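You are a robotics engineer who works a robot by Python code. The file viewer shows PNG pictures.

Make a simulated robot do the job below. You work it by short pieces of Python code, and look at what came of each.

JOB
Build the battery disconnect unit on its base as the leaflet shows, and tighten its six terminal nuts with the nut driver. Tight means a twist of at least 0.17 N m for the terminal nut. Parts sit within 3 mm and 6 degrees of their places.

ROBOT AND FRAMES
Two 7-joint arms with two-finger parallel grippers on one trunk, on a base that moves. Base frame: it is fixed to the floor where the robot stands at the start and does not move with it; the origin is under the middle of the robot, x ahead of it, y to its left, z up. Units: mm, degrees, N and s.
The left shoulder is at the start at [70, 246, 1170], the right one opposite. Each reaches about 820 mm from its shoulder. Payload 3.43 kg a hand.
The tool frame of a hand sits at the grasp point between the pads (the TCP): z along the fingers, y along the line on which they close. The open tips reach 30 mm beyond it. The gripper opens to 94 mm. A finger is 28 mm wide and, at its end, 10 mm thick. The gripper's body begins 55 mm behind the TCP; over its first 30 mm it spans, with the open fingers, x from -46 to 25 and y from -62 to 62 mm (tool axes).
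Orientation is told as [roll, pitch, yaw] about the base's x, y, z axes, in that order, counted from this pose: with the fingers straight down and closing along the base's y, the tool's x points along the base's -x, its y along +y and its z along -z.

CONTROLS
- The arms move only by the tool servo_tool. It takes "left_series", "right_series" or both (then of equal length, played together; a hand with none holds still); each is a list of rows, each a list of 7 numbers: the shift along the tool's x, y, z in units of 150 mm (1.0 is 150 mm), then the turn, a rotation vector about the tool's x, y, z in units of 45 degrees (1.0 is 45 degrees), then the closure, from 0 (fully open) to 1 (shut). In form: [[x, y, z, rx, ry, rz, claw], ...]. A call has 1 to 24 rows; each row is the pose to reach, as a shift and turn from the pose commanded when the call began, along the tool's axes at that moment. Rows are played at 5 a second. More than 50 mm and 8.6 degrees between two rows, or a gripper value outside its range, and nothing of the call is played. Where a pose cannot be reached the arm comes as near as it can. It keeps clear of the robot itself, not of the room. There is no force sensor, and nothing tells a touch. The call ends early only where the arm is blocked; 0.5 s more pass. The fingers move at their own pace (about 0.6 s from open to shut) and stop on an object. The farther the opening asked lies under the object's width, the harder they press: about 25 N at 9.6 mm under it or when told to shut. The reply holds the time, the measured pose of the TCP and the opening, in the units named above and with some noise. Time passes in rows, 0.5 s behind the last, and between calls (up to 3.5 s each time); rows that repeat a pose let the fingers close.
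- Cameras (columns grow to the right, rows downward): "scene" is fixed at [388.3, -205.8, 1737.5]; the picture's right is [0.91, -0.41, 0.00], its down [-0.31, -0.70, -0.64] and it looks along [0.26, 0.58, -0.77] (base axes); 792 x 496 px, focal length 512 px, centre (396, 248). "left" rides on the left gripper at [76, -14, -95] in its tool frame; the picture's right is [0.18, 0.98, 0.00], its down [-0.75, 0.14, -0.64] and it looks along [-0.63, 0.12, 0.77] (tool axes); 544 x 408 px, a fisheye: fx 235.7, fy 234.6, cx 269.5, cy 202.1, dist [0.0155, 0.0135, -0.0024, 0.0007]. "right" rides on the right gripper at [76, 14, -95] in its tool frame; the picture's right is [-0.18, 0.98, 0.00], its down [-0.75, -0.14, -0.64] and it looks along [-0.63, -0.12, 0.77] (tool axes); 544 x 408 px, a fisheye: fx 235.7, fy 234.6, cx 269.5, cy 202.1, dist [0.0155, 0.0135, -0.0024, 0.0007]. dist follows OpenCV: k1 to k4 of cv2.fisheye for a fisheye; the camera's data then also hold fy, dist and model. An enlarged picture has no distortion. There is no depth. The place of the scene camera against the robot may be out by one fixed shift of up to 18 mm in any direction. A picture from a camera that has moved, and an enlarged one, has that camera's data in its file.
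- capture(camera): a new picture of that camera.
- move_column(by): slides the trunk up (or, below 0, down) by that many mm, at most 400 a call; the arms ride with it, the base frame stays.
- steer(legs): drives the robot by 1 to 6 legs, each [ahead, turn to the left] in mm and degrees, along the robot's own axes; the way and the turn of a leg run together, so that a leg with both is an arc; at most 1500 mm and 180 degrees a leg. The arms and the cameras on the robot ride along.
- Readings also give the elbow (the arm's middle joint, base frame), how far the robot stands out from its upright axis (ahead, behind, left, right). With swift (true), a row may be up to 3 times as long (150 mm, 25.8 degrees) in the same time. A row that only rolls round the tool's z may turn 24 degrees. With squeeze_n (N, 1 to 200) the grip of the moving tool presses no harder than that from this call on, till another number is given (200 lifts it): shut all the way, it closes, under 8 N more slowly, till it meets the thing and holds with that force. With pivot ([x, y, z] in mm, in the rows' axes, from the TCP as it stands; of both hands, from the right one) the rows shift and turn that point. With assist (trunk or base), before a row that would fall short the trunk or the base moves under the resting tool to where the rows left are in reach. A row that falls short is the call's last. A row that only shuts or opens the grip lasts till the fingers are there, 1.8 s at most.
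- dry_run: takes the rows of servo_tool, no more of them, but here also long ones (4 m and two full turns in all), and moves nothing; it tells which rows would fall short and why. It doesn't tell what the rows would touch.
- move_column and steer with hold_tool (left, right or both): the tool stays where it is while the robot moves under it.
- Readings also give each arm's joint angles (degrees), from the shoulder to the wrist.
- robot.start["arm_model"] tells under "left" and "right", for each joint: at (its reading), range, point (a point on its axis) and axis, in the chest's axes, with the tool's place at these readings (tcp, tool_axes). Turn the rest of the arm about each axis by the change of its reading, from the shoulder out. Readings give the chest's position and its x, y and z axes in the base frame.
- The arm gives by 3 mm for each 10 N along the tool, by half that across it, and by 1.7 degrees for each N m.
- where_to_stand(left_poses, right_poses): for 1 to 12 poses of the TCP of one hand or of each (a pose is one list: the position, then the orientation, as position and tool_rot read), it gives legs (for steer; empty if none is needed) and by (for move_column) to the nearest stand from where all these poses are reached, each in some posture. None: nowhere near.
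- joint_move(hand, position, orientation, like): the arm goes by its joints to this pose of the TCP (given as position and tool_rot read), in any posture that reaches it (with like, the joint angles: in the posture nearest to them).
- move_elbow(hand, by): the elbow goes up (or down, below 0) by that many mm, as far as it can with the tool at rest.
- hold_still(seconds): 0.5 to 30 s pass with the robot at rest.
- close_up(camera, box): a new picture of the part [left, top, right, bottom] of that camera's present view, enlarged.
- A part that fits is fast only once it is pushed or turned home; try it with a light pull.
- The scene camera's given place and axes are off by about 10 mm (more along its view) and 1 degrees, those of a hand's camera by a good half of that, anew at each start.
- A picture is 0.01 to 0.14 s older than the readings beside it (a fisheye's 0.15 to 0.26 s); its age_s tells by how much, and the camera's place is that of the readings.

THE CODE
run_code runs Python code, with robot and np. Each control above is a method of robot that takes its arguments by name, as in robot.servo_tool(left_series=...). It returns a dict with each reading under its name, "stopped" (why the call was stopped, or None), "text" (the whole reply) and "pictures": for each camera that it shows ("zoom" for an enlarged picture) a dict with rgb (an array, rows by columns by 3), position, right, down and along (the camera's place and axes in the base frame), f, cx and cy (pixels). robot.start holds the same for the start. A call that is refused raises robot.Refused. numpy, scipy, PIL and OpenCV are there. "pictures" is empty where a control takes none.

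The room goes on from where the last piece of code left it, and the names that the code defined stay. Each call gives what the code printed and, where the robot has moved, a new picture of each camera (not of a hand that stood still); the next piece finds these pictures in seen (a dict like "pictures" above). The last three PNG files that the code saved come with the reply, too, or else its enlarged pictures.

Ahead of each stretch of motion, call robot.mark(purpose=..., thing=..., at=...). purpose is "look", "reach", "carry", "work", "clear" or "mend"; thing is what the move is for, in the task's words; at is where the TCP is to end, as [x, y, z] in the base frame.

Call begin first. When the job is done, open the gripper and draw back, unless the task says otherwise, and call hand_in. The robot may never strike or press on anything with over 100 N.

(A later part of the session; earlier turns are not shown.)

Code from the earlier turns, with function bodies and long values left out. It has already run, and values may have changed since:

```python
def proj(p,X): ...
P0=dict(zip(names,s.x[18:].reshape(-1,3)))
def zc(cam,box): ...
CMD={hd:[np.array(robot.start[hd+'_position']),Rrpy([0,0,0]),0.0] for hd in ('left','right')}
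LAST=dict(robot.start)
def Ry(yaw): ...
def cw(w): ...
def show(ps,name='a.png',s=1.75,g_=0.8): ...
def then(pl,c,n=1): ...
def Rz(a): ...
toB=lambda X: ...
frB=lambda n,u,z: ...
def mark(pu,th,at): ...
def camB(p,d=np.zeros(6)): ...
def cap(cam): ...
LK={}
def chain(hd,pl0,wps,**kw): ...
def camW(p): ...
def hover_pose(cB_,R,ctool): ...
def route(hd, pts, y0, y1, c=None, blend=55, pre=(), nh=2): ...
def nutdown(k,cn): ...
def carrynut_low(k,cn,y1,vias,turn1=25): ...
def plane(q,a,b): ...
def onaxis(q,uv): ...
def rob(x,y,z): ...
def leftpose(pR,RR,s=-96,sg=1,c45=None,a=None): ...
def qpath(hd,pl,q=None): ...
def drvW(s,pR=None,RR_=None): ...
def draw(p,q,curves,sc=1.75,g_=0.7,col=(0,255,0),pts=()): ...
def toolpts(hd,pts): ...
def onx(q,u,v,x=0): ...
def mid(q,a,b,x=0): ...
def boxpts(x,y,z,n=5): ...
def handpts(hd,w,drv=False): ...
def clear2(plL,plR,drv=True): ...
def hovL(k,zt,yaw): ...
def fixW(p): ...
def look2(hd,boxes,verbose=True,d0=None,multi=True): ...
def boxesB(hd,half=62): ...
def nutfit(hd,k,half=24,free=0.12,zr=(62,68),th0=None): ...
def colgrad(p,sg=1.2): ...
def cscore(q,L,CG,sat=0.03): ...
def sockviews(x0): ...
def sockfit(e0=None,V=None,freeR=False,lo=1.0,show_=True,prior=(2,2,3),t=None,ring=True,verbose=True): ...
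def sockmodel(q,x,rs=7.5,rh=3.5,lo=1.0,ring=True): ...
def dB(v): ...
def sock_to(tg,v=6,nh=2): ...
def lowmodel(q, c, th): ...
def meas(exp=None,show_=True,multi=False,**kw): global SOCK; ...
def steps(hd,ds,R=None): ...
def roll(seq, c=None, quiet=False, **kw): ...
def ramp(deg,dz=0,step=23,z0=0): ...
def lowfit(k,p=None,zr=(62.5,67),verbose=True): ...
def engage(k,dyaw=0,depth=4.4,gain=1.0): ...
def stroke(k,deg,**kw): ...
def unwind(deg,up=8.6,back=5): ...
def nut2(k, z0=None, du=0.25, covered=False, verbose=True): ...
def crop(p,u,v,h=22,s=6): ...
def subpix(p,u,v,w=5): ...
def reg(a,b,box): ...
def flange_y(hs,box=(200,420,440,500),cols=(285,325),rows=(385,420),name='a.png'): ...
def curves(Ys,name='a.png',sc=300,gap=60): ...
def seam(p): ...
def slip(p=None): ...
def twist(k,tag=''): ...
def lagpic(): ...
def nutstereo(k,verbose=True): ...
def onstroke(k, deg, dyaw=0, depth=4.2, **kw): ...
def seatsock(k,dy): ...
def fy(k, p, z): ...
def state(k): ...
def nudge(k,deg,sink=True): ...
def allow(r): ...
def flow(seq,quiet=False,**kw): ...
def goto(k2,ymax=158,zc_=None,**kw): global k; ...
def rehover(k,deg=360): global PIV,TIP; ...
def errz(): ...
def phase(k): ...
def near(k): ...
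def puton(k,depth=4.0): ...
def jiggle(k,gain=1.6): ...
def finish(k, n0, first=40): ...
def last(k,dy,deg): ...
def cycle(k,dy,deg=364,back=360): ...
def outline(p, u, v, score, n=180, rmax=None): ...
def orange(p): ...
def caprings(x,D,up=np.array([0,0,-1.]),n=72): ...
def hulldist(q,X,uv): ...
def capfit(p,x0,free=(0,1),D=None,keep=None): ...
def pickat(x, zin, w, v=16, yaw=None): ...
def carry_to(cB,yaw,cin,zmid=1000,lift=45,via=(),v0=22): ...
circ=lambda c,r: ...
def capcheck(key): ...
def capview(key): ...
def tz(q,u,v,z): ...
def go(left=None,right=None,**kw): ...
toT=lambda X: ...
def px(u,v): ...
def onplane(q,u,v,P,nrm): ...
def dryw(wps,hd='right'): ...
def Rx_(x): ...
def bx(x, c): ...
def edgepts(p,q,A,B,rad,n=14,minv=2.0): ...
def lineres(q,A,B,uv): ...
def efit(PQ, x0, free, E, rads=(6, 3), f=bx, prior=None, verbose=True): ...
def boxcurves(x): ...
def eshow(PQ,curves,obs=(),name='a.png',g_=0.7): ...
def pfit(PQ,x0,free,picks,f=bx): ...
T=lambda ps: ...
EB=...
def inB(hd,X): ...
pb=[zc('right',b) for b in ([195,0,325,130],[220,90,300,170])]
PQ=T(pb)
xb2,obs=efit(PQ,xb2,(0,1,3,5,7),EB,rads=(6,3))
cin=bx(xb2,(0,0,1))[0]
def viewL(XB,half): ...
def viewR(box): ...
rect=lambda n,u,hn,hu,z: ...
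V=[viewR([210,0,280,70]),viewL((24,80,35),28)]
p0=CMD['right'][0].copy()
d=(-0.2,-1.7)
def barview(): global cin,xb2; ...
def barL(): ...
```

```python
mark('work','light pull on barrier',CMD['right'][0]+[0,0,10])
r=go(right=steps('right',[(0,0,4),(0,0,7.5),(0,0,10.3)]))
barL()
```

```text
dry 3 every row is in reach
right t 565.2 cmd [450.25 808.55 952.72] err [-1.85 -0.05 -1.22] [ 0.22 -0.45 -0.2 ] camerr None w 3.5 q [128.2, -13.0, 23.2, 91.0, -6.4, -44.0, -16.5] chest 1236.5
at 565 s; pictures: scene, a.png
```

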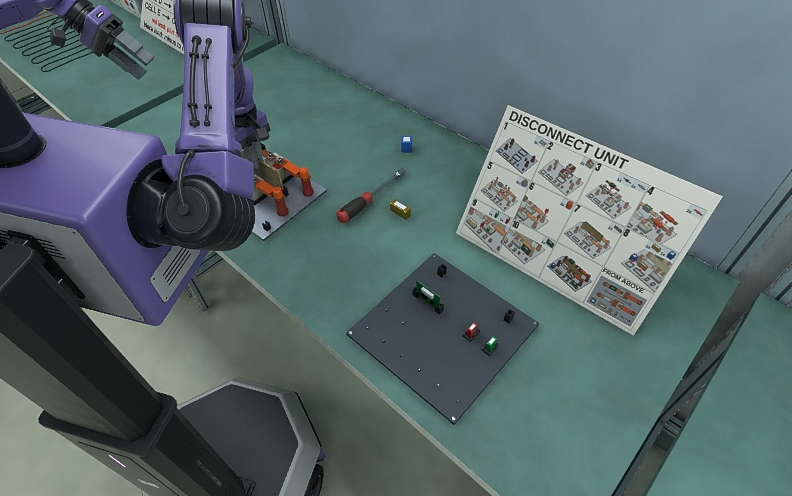

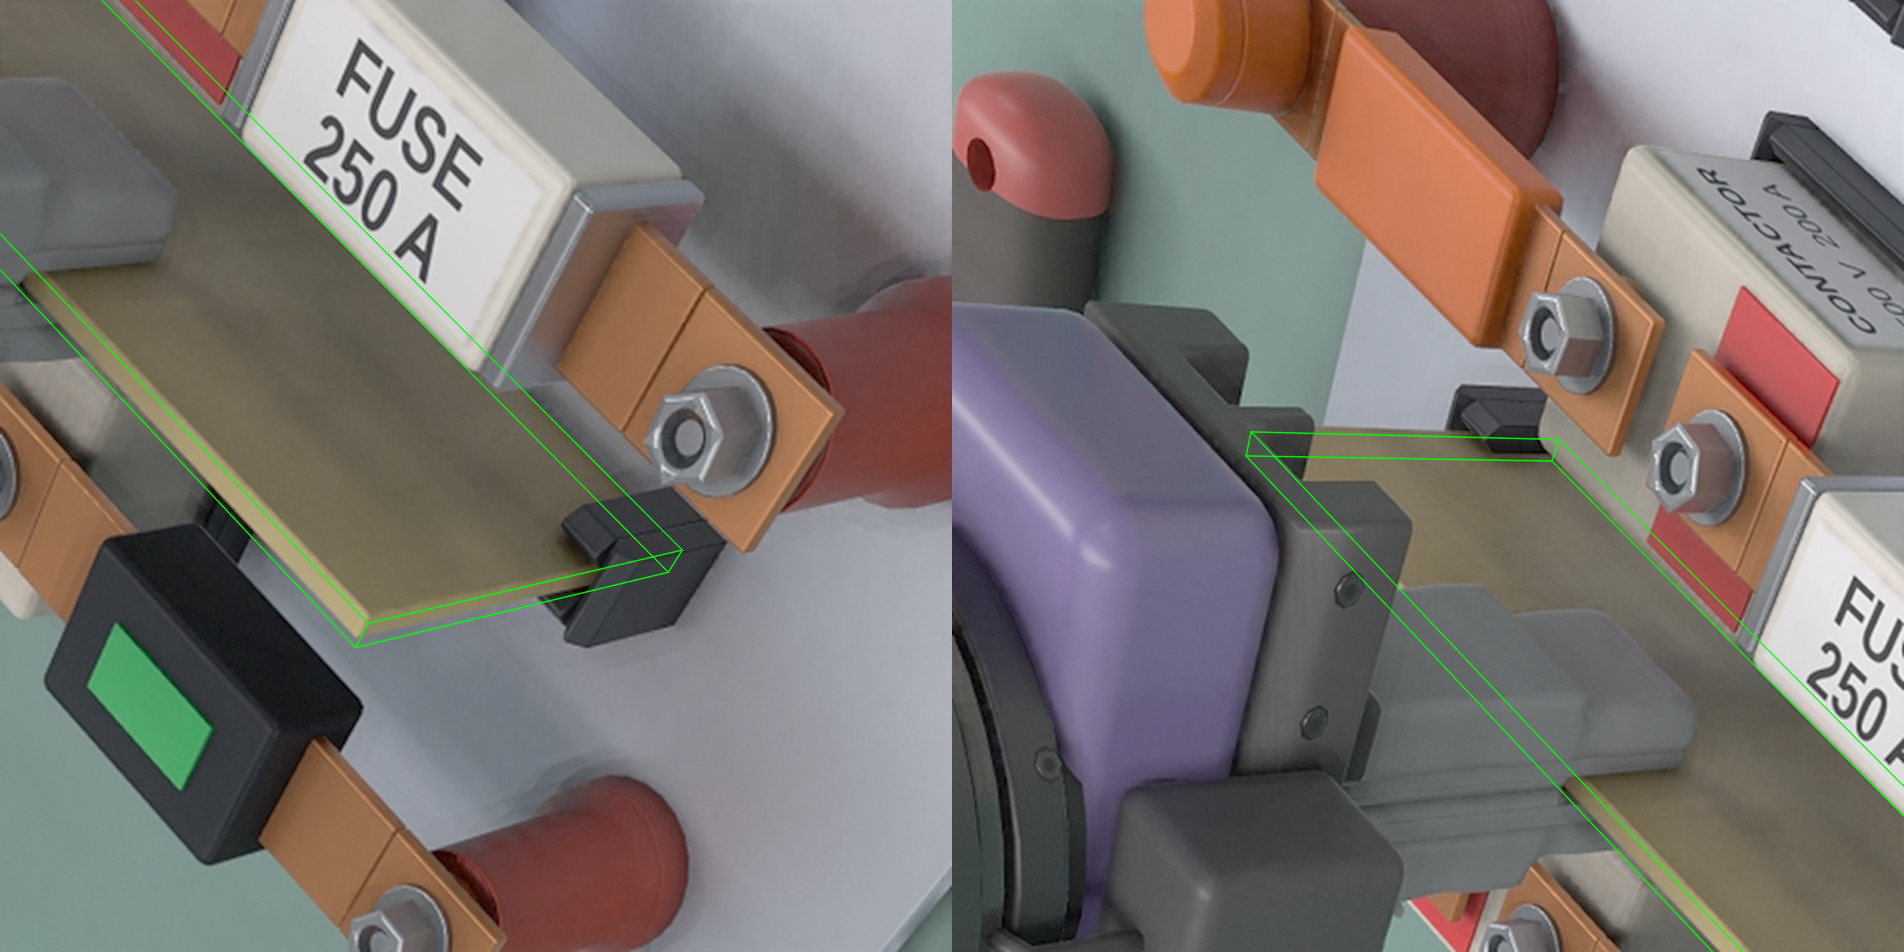

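```python
R0B=Rz(90)@np.diag([1,-1,-1.])
def fB(x,c,R0=R0B): return x[:3]+(np.atleast_2d(np.array(c,float))*[x[6]/2,x[7]/2,x[8]])@(Rx_(x)@R0).T
def curvesB(x,f=fB): return [f(x,[(-1,-1,z),(1,-1,z),(1,1,z),(-1,1,z),(-1,-1,z)]) for z in (0,1)]+[f(x,[(a,b,0),(a,b,1)]) for a in (-1,1) for b in (-1,1)]
tl,Rl=look2('left',boxesB('left'))
V=[viewL((24,70,45),34),viewL((24,-55,55),34)]
x=np.array([24.1,0,74.5,0,0,0,170,3.9,75.]);print(fB(x,[(1,1,0),(1,-1,0)]))
E=[(0,(0.95,1,0),(0.3,1,0)),(0,(0.95,-1,0),(0.3,-1,0)),(0,(1,1,0.05),(1,1,0.55)),(0,(1,-1,0.05),(1,-1,0.55)),(1,(-1,-1,0.25),(-1,-1,0.6))]
x,obs=efit(V,x,(0,1,2),E,rads=(4,3),f=fB);eshow(V,curvesB(x),obs,g_=0.6)
t,Rt=look2('right',boxesB('right'),d0=np.array([-2.5,2,-0.6,0,0,0]))
```

```text
locate n 679 inl 679 med 0.18 d [-3.73  2.72 -1.46 -0.12 -0.31 -0.09] sd [0.24 0.14 0.23 0.03 0.04 0.01]
left toolB [-59.47 226.85 292.5 ] rpy [-45.51  -4.53  19.09] off [-3.38  2.41 -0.88] rot off [-0.12 -0.31 -0.09]
[[26.05 85.   74.5 ]
 [22.15 85.   74.5 ]]
fit [ 23.66  -0.27  74.55   0.     0.     0.   170.     3.9   75.  ] sd [0.17 0.19 0.27] med 0.16 per edge [(14, 0.0), (14, -0.0), (13, -0.3), (14, 0.6), (14, 0.0)]
locate n 226 inl 226 med 0.15 d [-2.92  2.24 -3.75 -0.2  -0.19 -0.1 ] sd [0.25 0.09 0.11 0.03 0.08 0.01]
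right toolB [23.51 -0.99 82.16] rpy [-0.19  0.2  89.89] off [-2.5   1.89 -3.94] rot off [-0.2  -0.19 -0.1 ]
at 565 s; pictures: a.png
```

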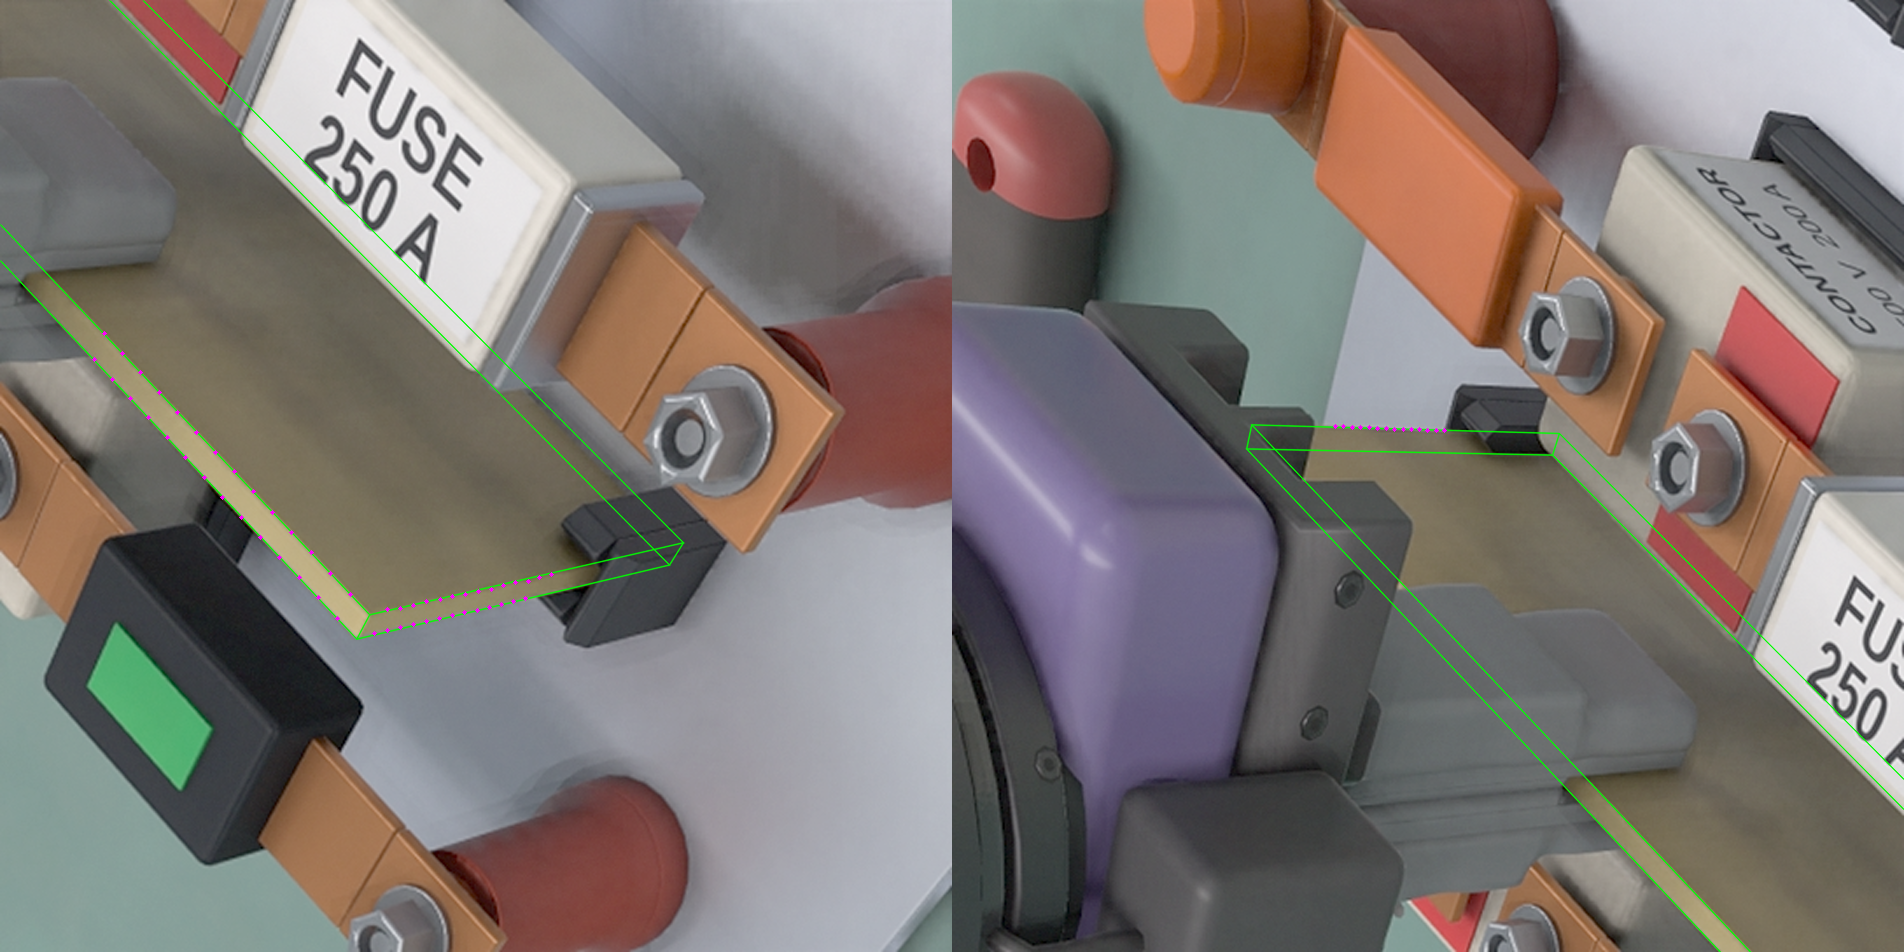

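```python
p=CMD['right'][0]
rs=np.mean([P0['rs%d'%i] for i in (1,2,3,4)],0);rl=np.mean([P0['rl%d'%i] for i in (1,2,3,4)],0);print(rs,rl)
w=[(p+[0,0,45],116.6),((600,690,990),116),((*rs[:2],945),114.7),((*rs[:2],898),114.7),((*rs[:2],960),114.7),((560,690,1010),116),((420,780,1015),116.6),(frB(-76.3,55.35,130),116.6),(frB(-76.3,55.35,38),116.6),(frB(-76.3,55.35,130),116.6),(frB(-76.3,118.6,130),116.6),(frB(-76.3,118.6,45),116.6)]
print(dryw(w))
def P6(p,y): return [float(a) for a in p]+[0.,0.,float(y)]
print(robot.where_to_stand(right_poses=[P6((*rl[:2],905),62.5),P6((*rl[:2],950),62.5),P6(frB(-76.3,118.6,45),116.6),P6(frB(-76.3,118.6,130),116.6),P6(frB(-76.3,55.35,38),116.6),P6((*rs[:2],898),114.7)])['text'])
print(robot.where_to_stand(right_poses=[P6((*rl[:2],905),62.5),P6((*rl[:2],950),62.5),P6(frB(-76.3,118.6,45),116.6),P6(frB(-76.3,118.6,130),116.6),P6((722,163,910),23),P6((661,305,930),113),P6(frB(-76.3,-105,60),116.6),P6(frB(-76.3,-42,40),26.6)])['text'])
```

```text
[718.27 565.7  885.96] [831.28 771.81 893.35]
every row is in reach
legs: [[0.0, -26.6], [167.7, 0.0], [0.0, 26.6]]
by: -100.0
legs: [[0.0, -45.0], [106.1, 0.0], [0.0, 60.0]]
by: 0.0
at 565 s; pictures: scene
```

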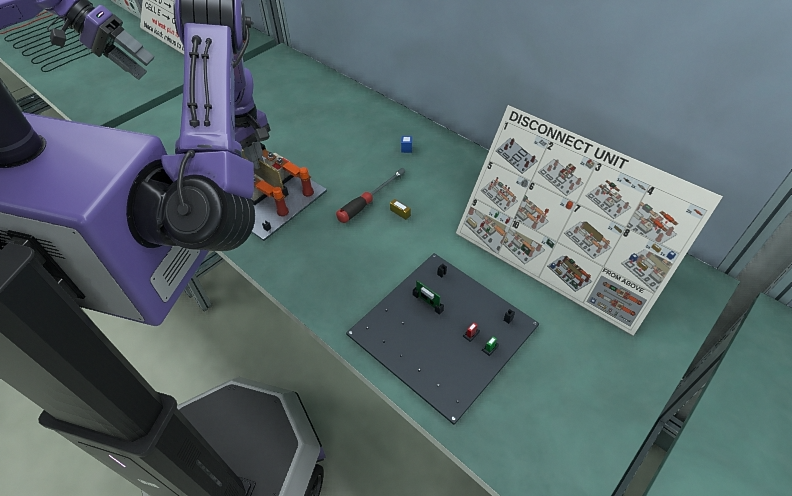

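```python
p=CMD['right'][0]+[0,0,-3.0]
h=np.array([rs[0]+1.5,rs[1]+0.5,943.])
pre=[(p,CMD['right'][1],cw(17))]*2
pl0=chain('right',pre,[(p+[0,0,20],None,cw(17),20)])[:3]
pl=route('right',[(p+[0,0,46],25,0),((600,690,992),45,1),((*(h[:2]+[-10,10]),958),40,1),(h,16,0.1)],116.6,114.7,cw(17),blend=35,pre=pre)
# open wider only once the tips are clear of the barrier and the rows
k=next(i for i,a in enumerate(pl) if a[0][2]>985)
pl=[(a,b,c if i<=k else cw(min(40,17+8*(i-k)))) for i,(a,b,c) in enumerate(pl)]
print([(a[0].round(),round(94*(1-a[2]))) for a in pl])
mark('reach','resistor',h)
r=go(right=pl)
pb=[zc('right',[195,55,335,195])];PQ=T(pb)
xr=np.array([0,0,57,0,0,0,50,18,26.5]);eshow(PQ,boxcurves(xr))
```

```text
[(array([450., 809., 950.]), 17), (array([450., 809., 950.]), 17), (array([450., 809., 958.]), 17), (array([450., 808., 980.]), 17), (array([471., 793., 995.]), 17), (array([505., 765., 994.]), 25), (array([539., 738., 994.]), 33), (array([573., 711., 993.]), 40), (array([606., 683., 989.]), 40), (array([632., 656., 982.]), 40), (array([659., 629., 974.]), 40), (array([685., 602., 966.]), 40), (array([710., 576., 956.]), 40), (array([717., 569., 947.]), 40), (array([719., 566., 943.]), 40), (array([720., 566., 943.]), 40), (array([720., 566., 943.]), 40)]
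dry 17 every row is in reach
right t 568.7 cmd [719.77 566.2  943.  ] err [-1.87  0.4   0.6 ] [ 0.13 -0.05  0.2 ] camerr None w 39.5 q [135.0, 30.6, -3.3, 99.1, -22.6, -41.0, -51.2] chest 1236.7
at 569 s; pictures: scene, right, a.png
```

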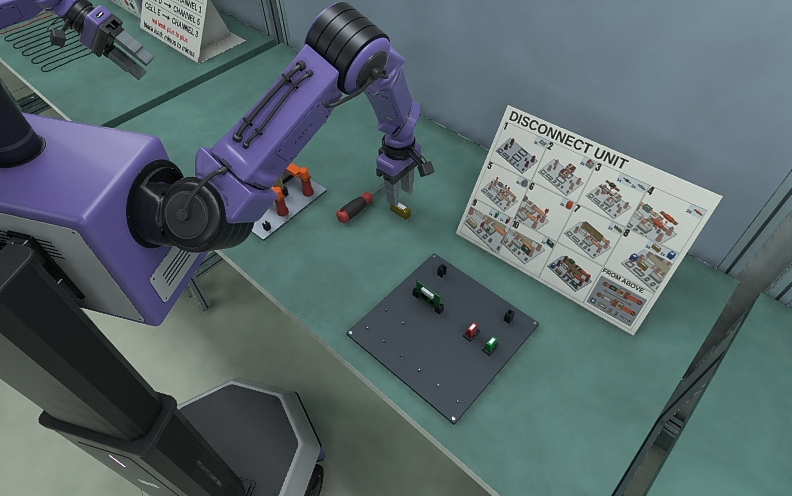

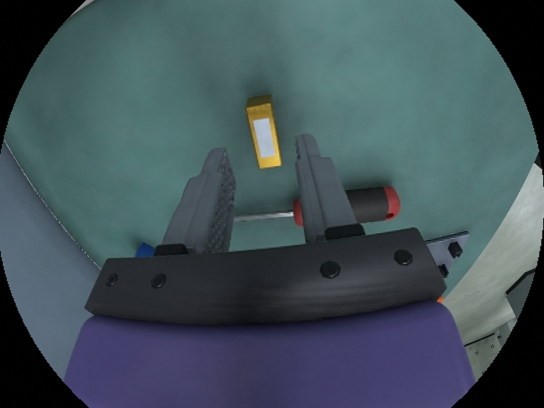

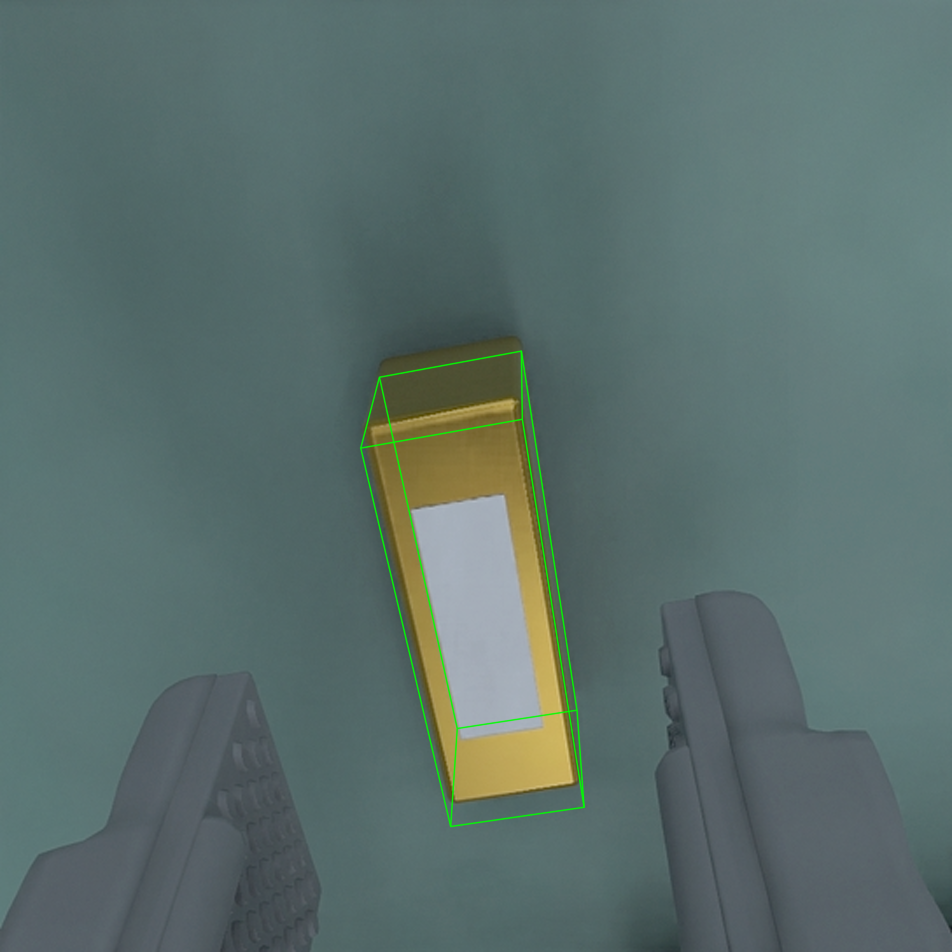

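```python
LAB=lambda i,k=0.6,m=0.8:[(i,(k*m,-k,0),(-k*m,-k,0)),(i,(k*m,k,0),(-k*m,k,0)),(i,(k,-k*m,0),(k,k*m,0)),(i,(-k,-k*m,0),(-k,k*m,0))]
xr=pfit(PQ,[2,0,58,0,0,0,50,18,26],(0,1,2,5),[(0,(.6,-.6,0),411,510),(0,(.6,.6,0),504,495),(0,(-.6,-.6,0),461,739),(0,(-.6,.6,0),542,727)])
xr[8]=84.1-xr[2]
xr,obs=efit(PQ,xr,(0,1,2,5,7),LAB(0),rads=(4,3))
xr[8]=84.1-xr[2];eshow(PQ,boxcurves(xr),obs)
xr2,obs=efit(PQ,xr,(8,),[(0,(1,-.7,1),(1,.7,1))],rads=(5,3))
```

```text
pfit [ 1.57  0.05 58.98  0.    0.    0.34 50.   18.   26.  ] [ 0.1  0.2 -0.  -0.  -0.5 -0.   0.5 -0.1]
fit [ 1.98  0.14 58.16  0.    0.    0.22 50.   17.96 25.12] sd [0.13 0.04 0.28 0.18 0.09] med 0.03 per edge [(14, 0.0), (14, -0.0), (14, 0.0), (14, 0.0)]
fit [ 1.98  0.14 58.16  0.    0.    0.22 50.   17.96 25.54] sd [0.16] med 0.04 per edge [(14, -0.0)]
at 569 s; pictures: a.png
```

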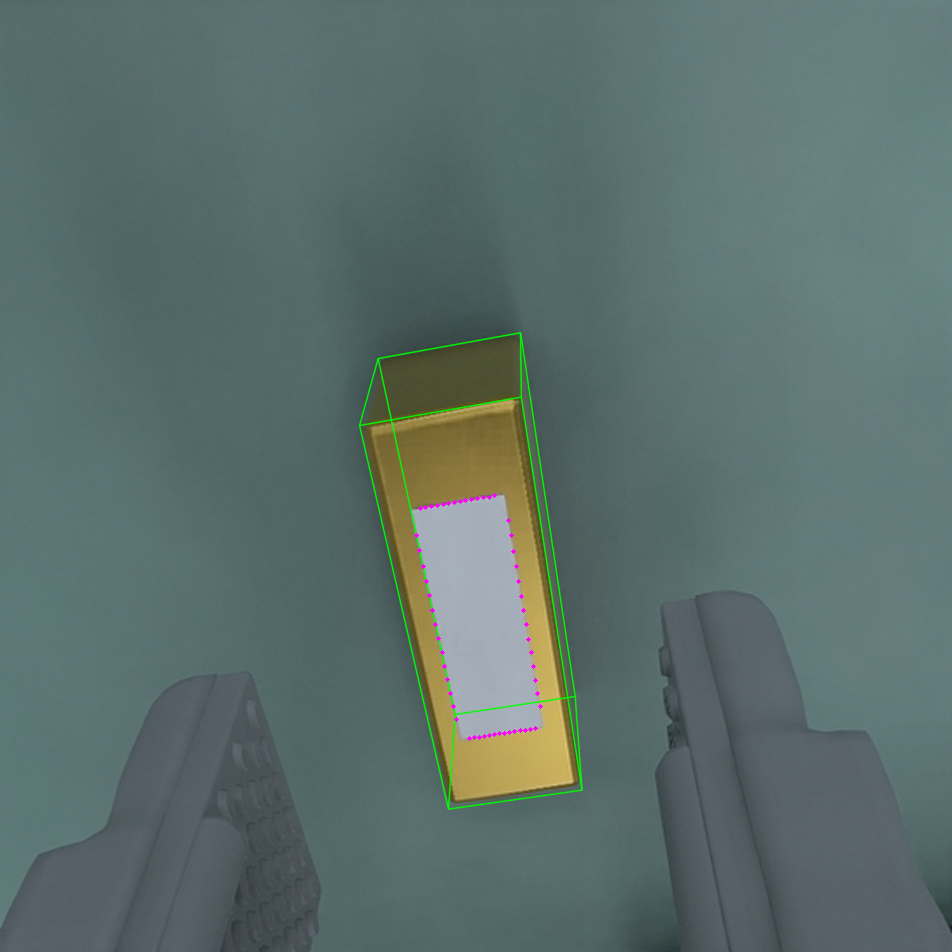

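```python
pl=pickat(xr+np.array([-0.5,0,0,0,0,0,0,0,0]),18.3,29,v=16,yaw=114.5);mark('reach','resistor',pl[-1][0])
r=go(right=then(pl,1.0,1))
pb=[zc('right',[200,70,330,200])];PQ=T(pb)
xr[:3]=[0,0,18.5];xr[5]=0;xr[7]=18;xr[8]=26
ER=[(0,(.48,-.6,0),(-.48,-.6,0)),(0,(.6,-.48,0),(.6,.48,0)),(0,(-.6,-.48,0),(-.6,.1,0)),(0,(.55,.6,0),(.3,.6,0))]
xr,obs=efit(PQ,xr,(0,1,2,5),ER,rads=(9,4,3));eshow(PQ,boxcurves(xr),obs)
```

```text
dry 6 every row is in reach
right t 570.5 cmd [720.26 564.8  903.14] err [-1.16  0.3  -0.04] [0. 0. 0.] camerr None w 16.8 q [127.7, 30.7, -1.7, 96.1, -23.9, -36.7, -52.0] chest 1236.7
fit [-0.44  0.05 16.75  0.    0.   -0.41 50.   18.   26.  ] sd [0.1  0.03 0.15 0.14] med 0.08 per edge [(14, -0.0), (14, -0.0), (14, 0.0), (14, 0.1)]
at 571 s; pictures: scene, right, a.png
```

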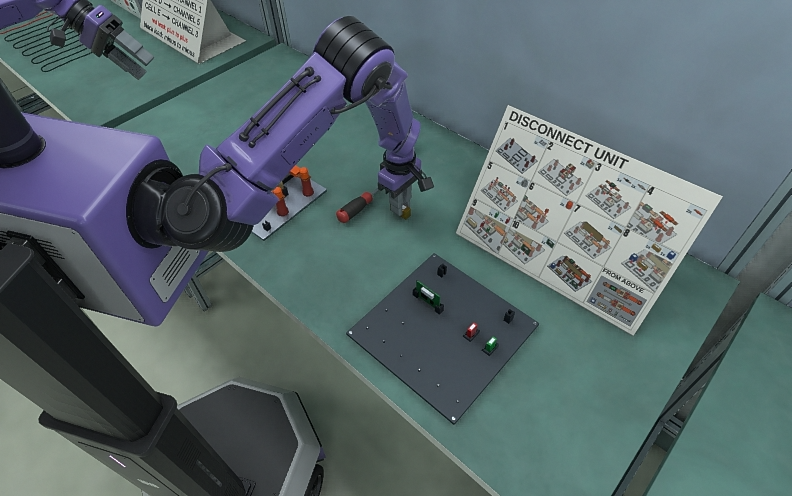

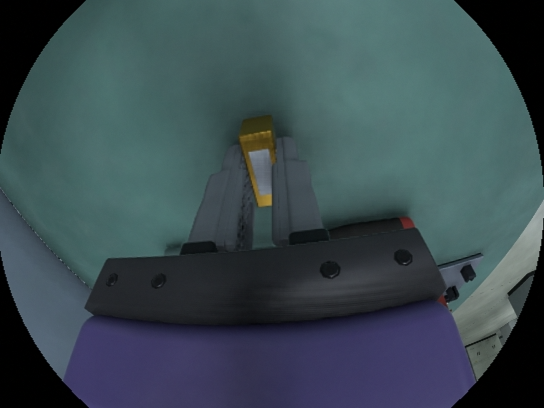

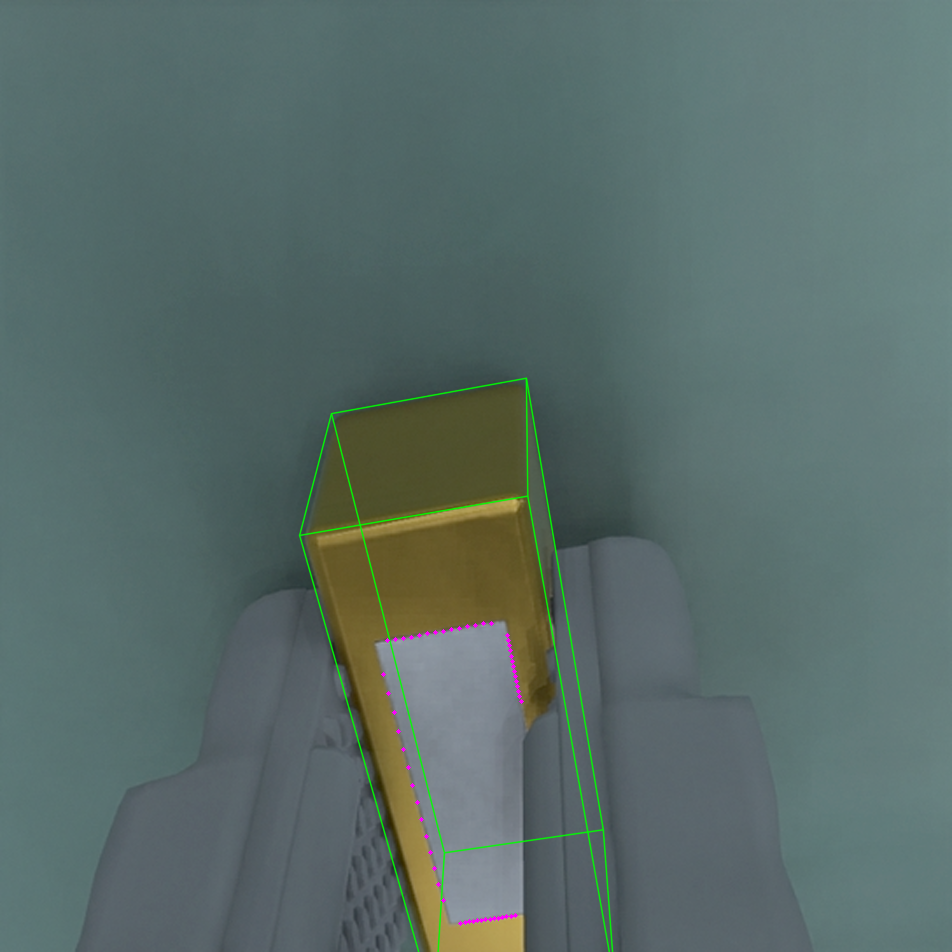

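```python
cin=bx(xr,(0,0,1))[0];print(cin)
off=np.array([-2.4,2.2,-0.5])
ph=hover_pose([-76.29,55.35,21],Ry(116.2),cin);p=CMD['right'][0]
pl=route('right',[(p+[0,0,45],22,0),((640,625,985),45,1),((500,705,1008),45,1),(ph+dB([6,-50,66]),42,1),(ph+[0,0,22],30,0.5),(ph,14,0.1)],114.5,116.2,None,blend=40)
for a in pl: print(toB(a[0]).round(),end=' ')
print(clear2([tuple(CMD['left'])],pl,False))
mark('carry','resistor to its frame',ph)
r=go(right=pl)
show([cap('right'),cap('left')],'a.png')
```

```text
[-0.44  0.05 42.75]
[ 158. -342.   44.] [ 158. -342.   63.] [ 152. -330.   86.] [ 134. -293.  101.] [ 115. -256.  115.] [  92. -220.  124.] [  68. -184.  130.] [  44. -147.  136.] [  19. -112.  139.] [ -6. -79. 138.] [-30. -46. 135.] [-55. -14. 131.] [-69.  15. 118.] [-72.  38. 100.] [-74.  52.  81.] [-74.  53.  69.] [-74.  53.  65.] [-74.  53.  64.] [-74.  53.  64.] [503. 503. 488. 446. 403. 361. 320. 280. 242. 211. 178. 146. 118.  95.  81.  80.  80.  80.  80.]
dry 19 every row is in reach
right t 575.3 cmd [336.08 813.51 930.88] err [-1.08 -0.31 -0.78] [-0.05 -0.13  0.1 ] camerr None w 16.8 q [117.3, -10.1, 43.1, 91.7, -38.4, -51.6, 20.5] chest 1237.3
at 575 s; pictures: scene, right, a.png
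```

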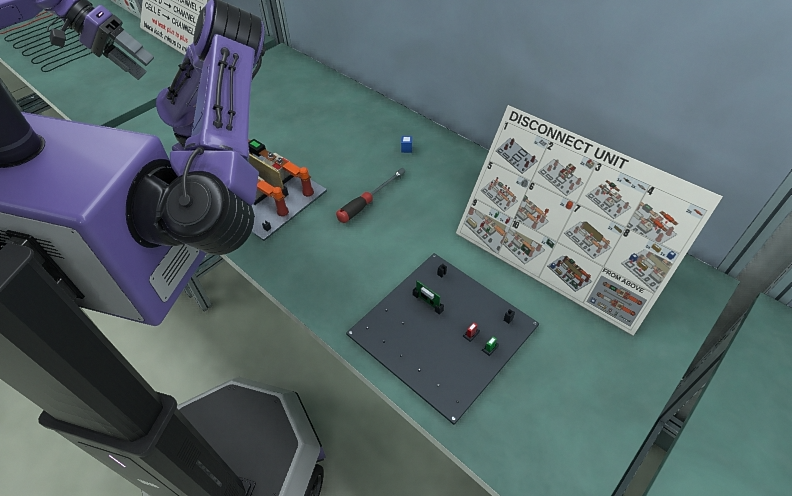

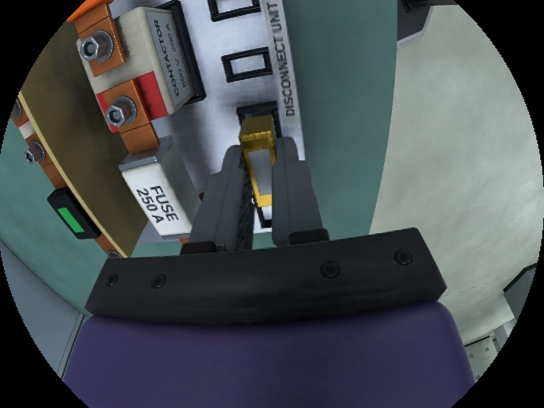

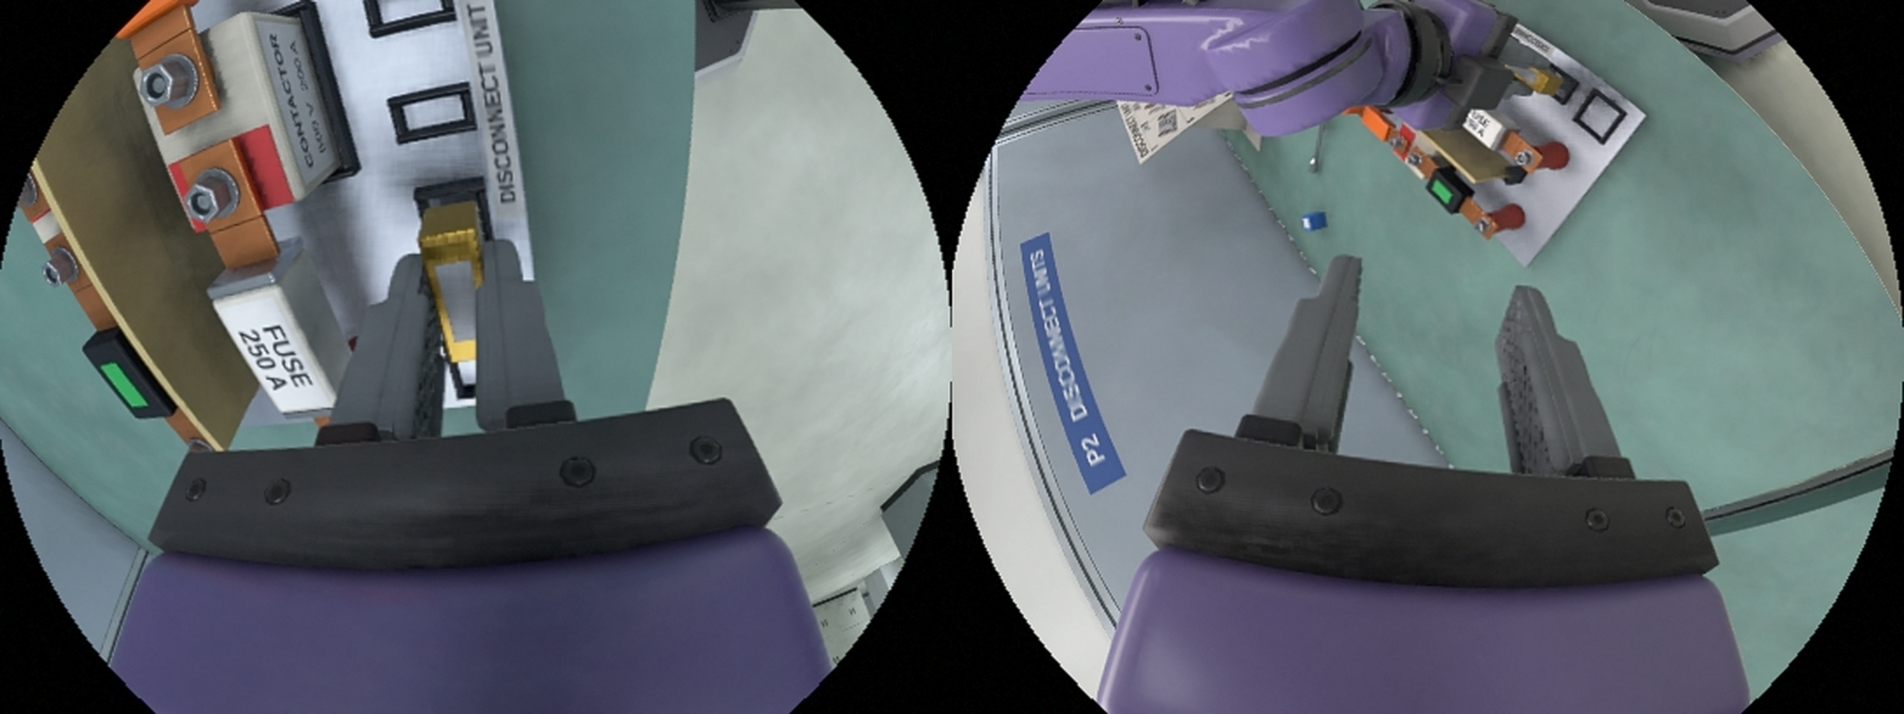

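```python
BOXR=[[170,0,290,120],[210,20,320,130],[205,85,315,195]]
t,Rt=look2('right',BOXR,d0=np.array([-2,1,-0.6,0,0,0]))
pb=[zc('right',[200,70,330,200])];PQ=T(pb);xr,obs=efit(PQ,xr,(0,1,2,5),ER,rads=(4,3))
print('foot',inB('right',bx(xr,[(1,0,1),(0,0,1),(-1,0,1)])))
tl,Rl=look2('left',[[300,20,390,110],[340,40,420,120],[280,90,360,170]],d0=np.array([-3.8,2.5,-1.4,0,0,0]))
V=[viewR([215,85,305,175]),viewL((-76,80,15),30)]
eshow(V,[inB('right',c) for c in boxcurves(xr)]+[rect(-76.29,55.35,9.42+3.89,25.45+3.89,z) for z in (0,9)]+[rect(-76.29,118.63,14.44+3.89,14.44+3.89,z) for z in (0,9)],g_=0.6)
```

```text
locate n 85 inl 82 med 0.19 d [-2.47  0.16 -1.24  0.07 -0.08  0.16] sd [0.77 0.55 0.16 0.2  0.27 0.07]
right toolB [-76.38  53.03  63.12] rpy [-0.08 -0.07 89.75] off [-2.54  0.33 -1.13] rot off [ 0.07 -0.08  0.16]
fit [-0.35  0.05 16.55  0.    0.   -0.38 50.   18.   26.  ] sd [0.1  0.03 0.15 0.15] med 0.09 per edge [(14, -0.2), (14, 0.0), (14, 0.0), (14, 0.1)]
foot [[-76.32  28.43  20.54]
 [-76.37  53.43  20.57]
 [-76.43  78.43  20.6 ]]
locate n 127 inl 116 med 0.27 d [-3.59  1.65 -0.56  0.01 -0.27 -0.17] sd [0.51 0.55 0.48 0.09 0.08 0.03]
left toolB [-59.41 225.83 293.27] rpy [-45.37  -4.53  19.01] off [-3.32  1.39 -0.11] rot off [ 0.01 -0.27 -0.17]
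at 575 s; pictures: a.png
```

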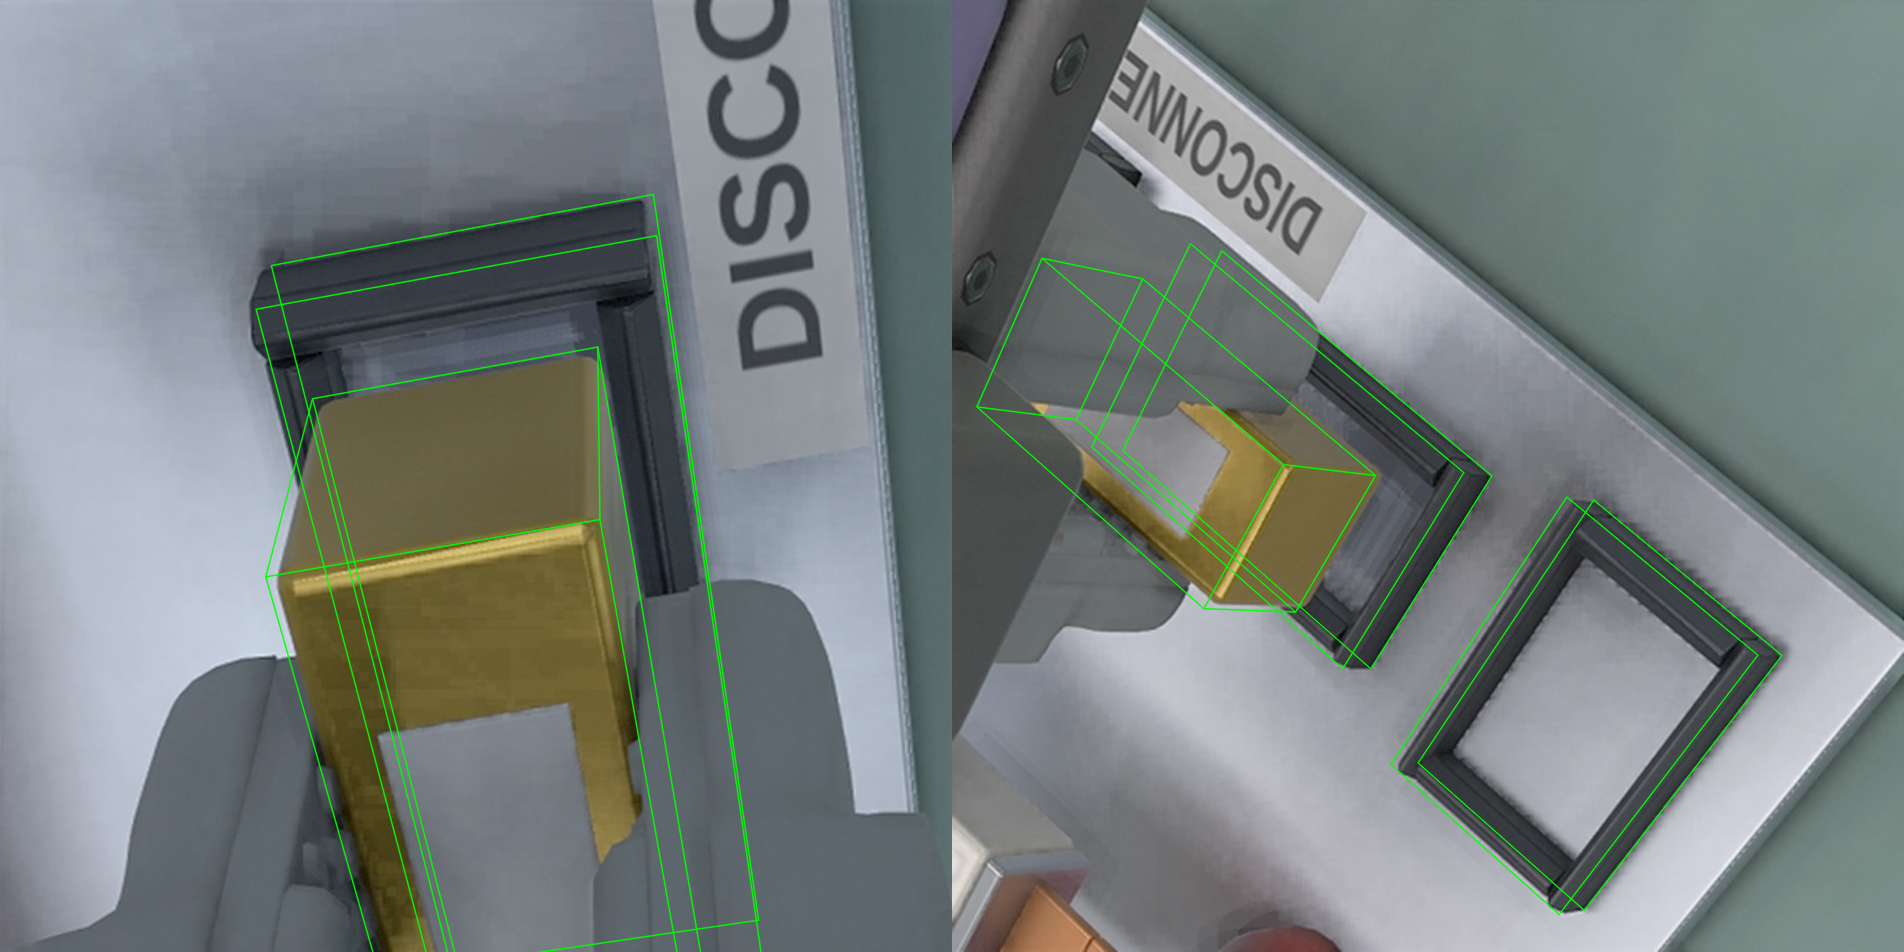

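```python
p0=CMD['right'][0].copy();d=(0.3,1.9)
mark('carry','resistor into its frame',p0+dB([*d,-20.5]))
r=go(right=steps('right',[(*d,-2.5),(*d,-6),(*d,-9.5),(*d,-13),(*d,-16.5)]))
def resview():
    global xr
    t,Rt=look2('right',BOXR,d0=LK['right']['d']*[1,1,1,0,0,0])
    pb=[zc('right',[200,70,330,200])];PQ=T(pb);xr,obs=efit(PQ,xr,(0,1,2,5),ER,rads=(7,4,3))
    print('foot',inB('right',bx(xr,[(1,0,1),(0,0,1),(-1,0,1)])))
    tl,Rl=look2('left',[[300,20,390,110],[340,40,420,120],[280,90,360,170]],d0=np.array([-3.8,2.5,-1.4,0,0,0]))
    V=[viewR([215,85,305,175]),viewL((-76,80,15),30)]
    eshow(V,[inB('right',c) for c in boxcurves(xr)],g_=0.6)
resview()
```

```text
dry 5 every row is in reach
right t 576.7 cmd [335.49 815.35 914.38] err [-1.09 -0.05  2.52] [-0.18 -0.31  0.  ] camerr None w 16.8 q [115.3, -11.5, 41.9, 89.9, -39.0, -50.7, 20.2] chest 1237.6
locate n 63 inl 60 med 0.31 d [-2.08 -0.14  3.08  0.03 -0.09  0.27] sd [0.68 0.6  0.19 0.23 0.26 0.08]
right toolB [-75.8   54.59  50.9 ] rpy [-0.09 -0.03 89.86] off [-2.26 -0.01  3.14] rot off [ 0.03 -0.09  0.27]
fit [-0.34  0.05 16.54  0.    0.   -0.36 50.   18.   26.  ] sd [0.1  0.03 0.15 0.14] med 0.09 per edge [(14, -0.0), (14, -0.0), (14, 0.0), (14, 0.0)]
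foot [[-75.68  29.96   8.35]
 [-75.78  54.96   8.36]
 [-75.87  79.96   8.37]]
locate n 117 inl 101 med 0.62 d [-10.47  20.72 -22.38  -3.94  -1.6    0.39] sd [0.76 0.92 0.76 0.16 0.12 0.04]
left toolB [-64.44 241.01 275.49] rpy [-49.56  -4.46  19.88] off [ -8.34  16.56 -17.89] rot off [-3.94 -1.6   0.39]
at 577 s; pictures: scene, right, a.png
```

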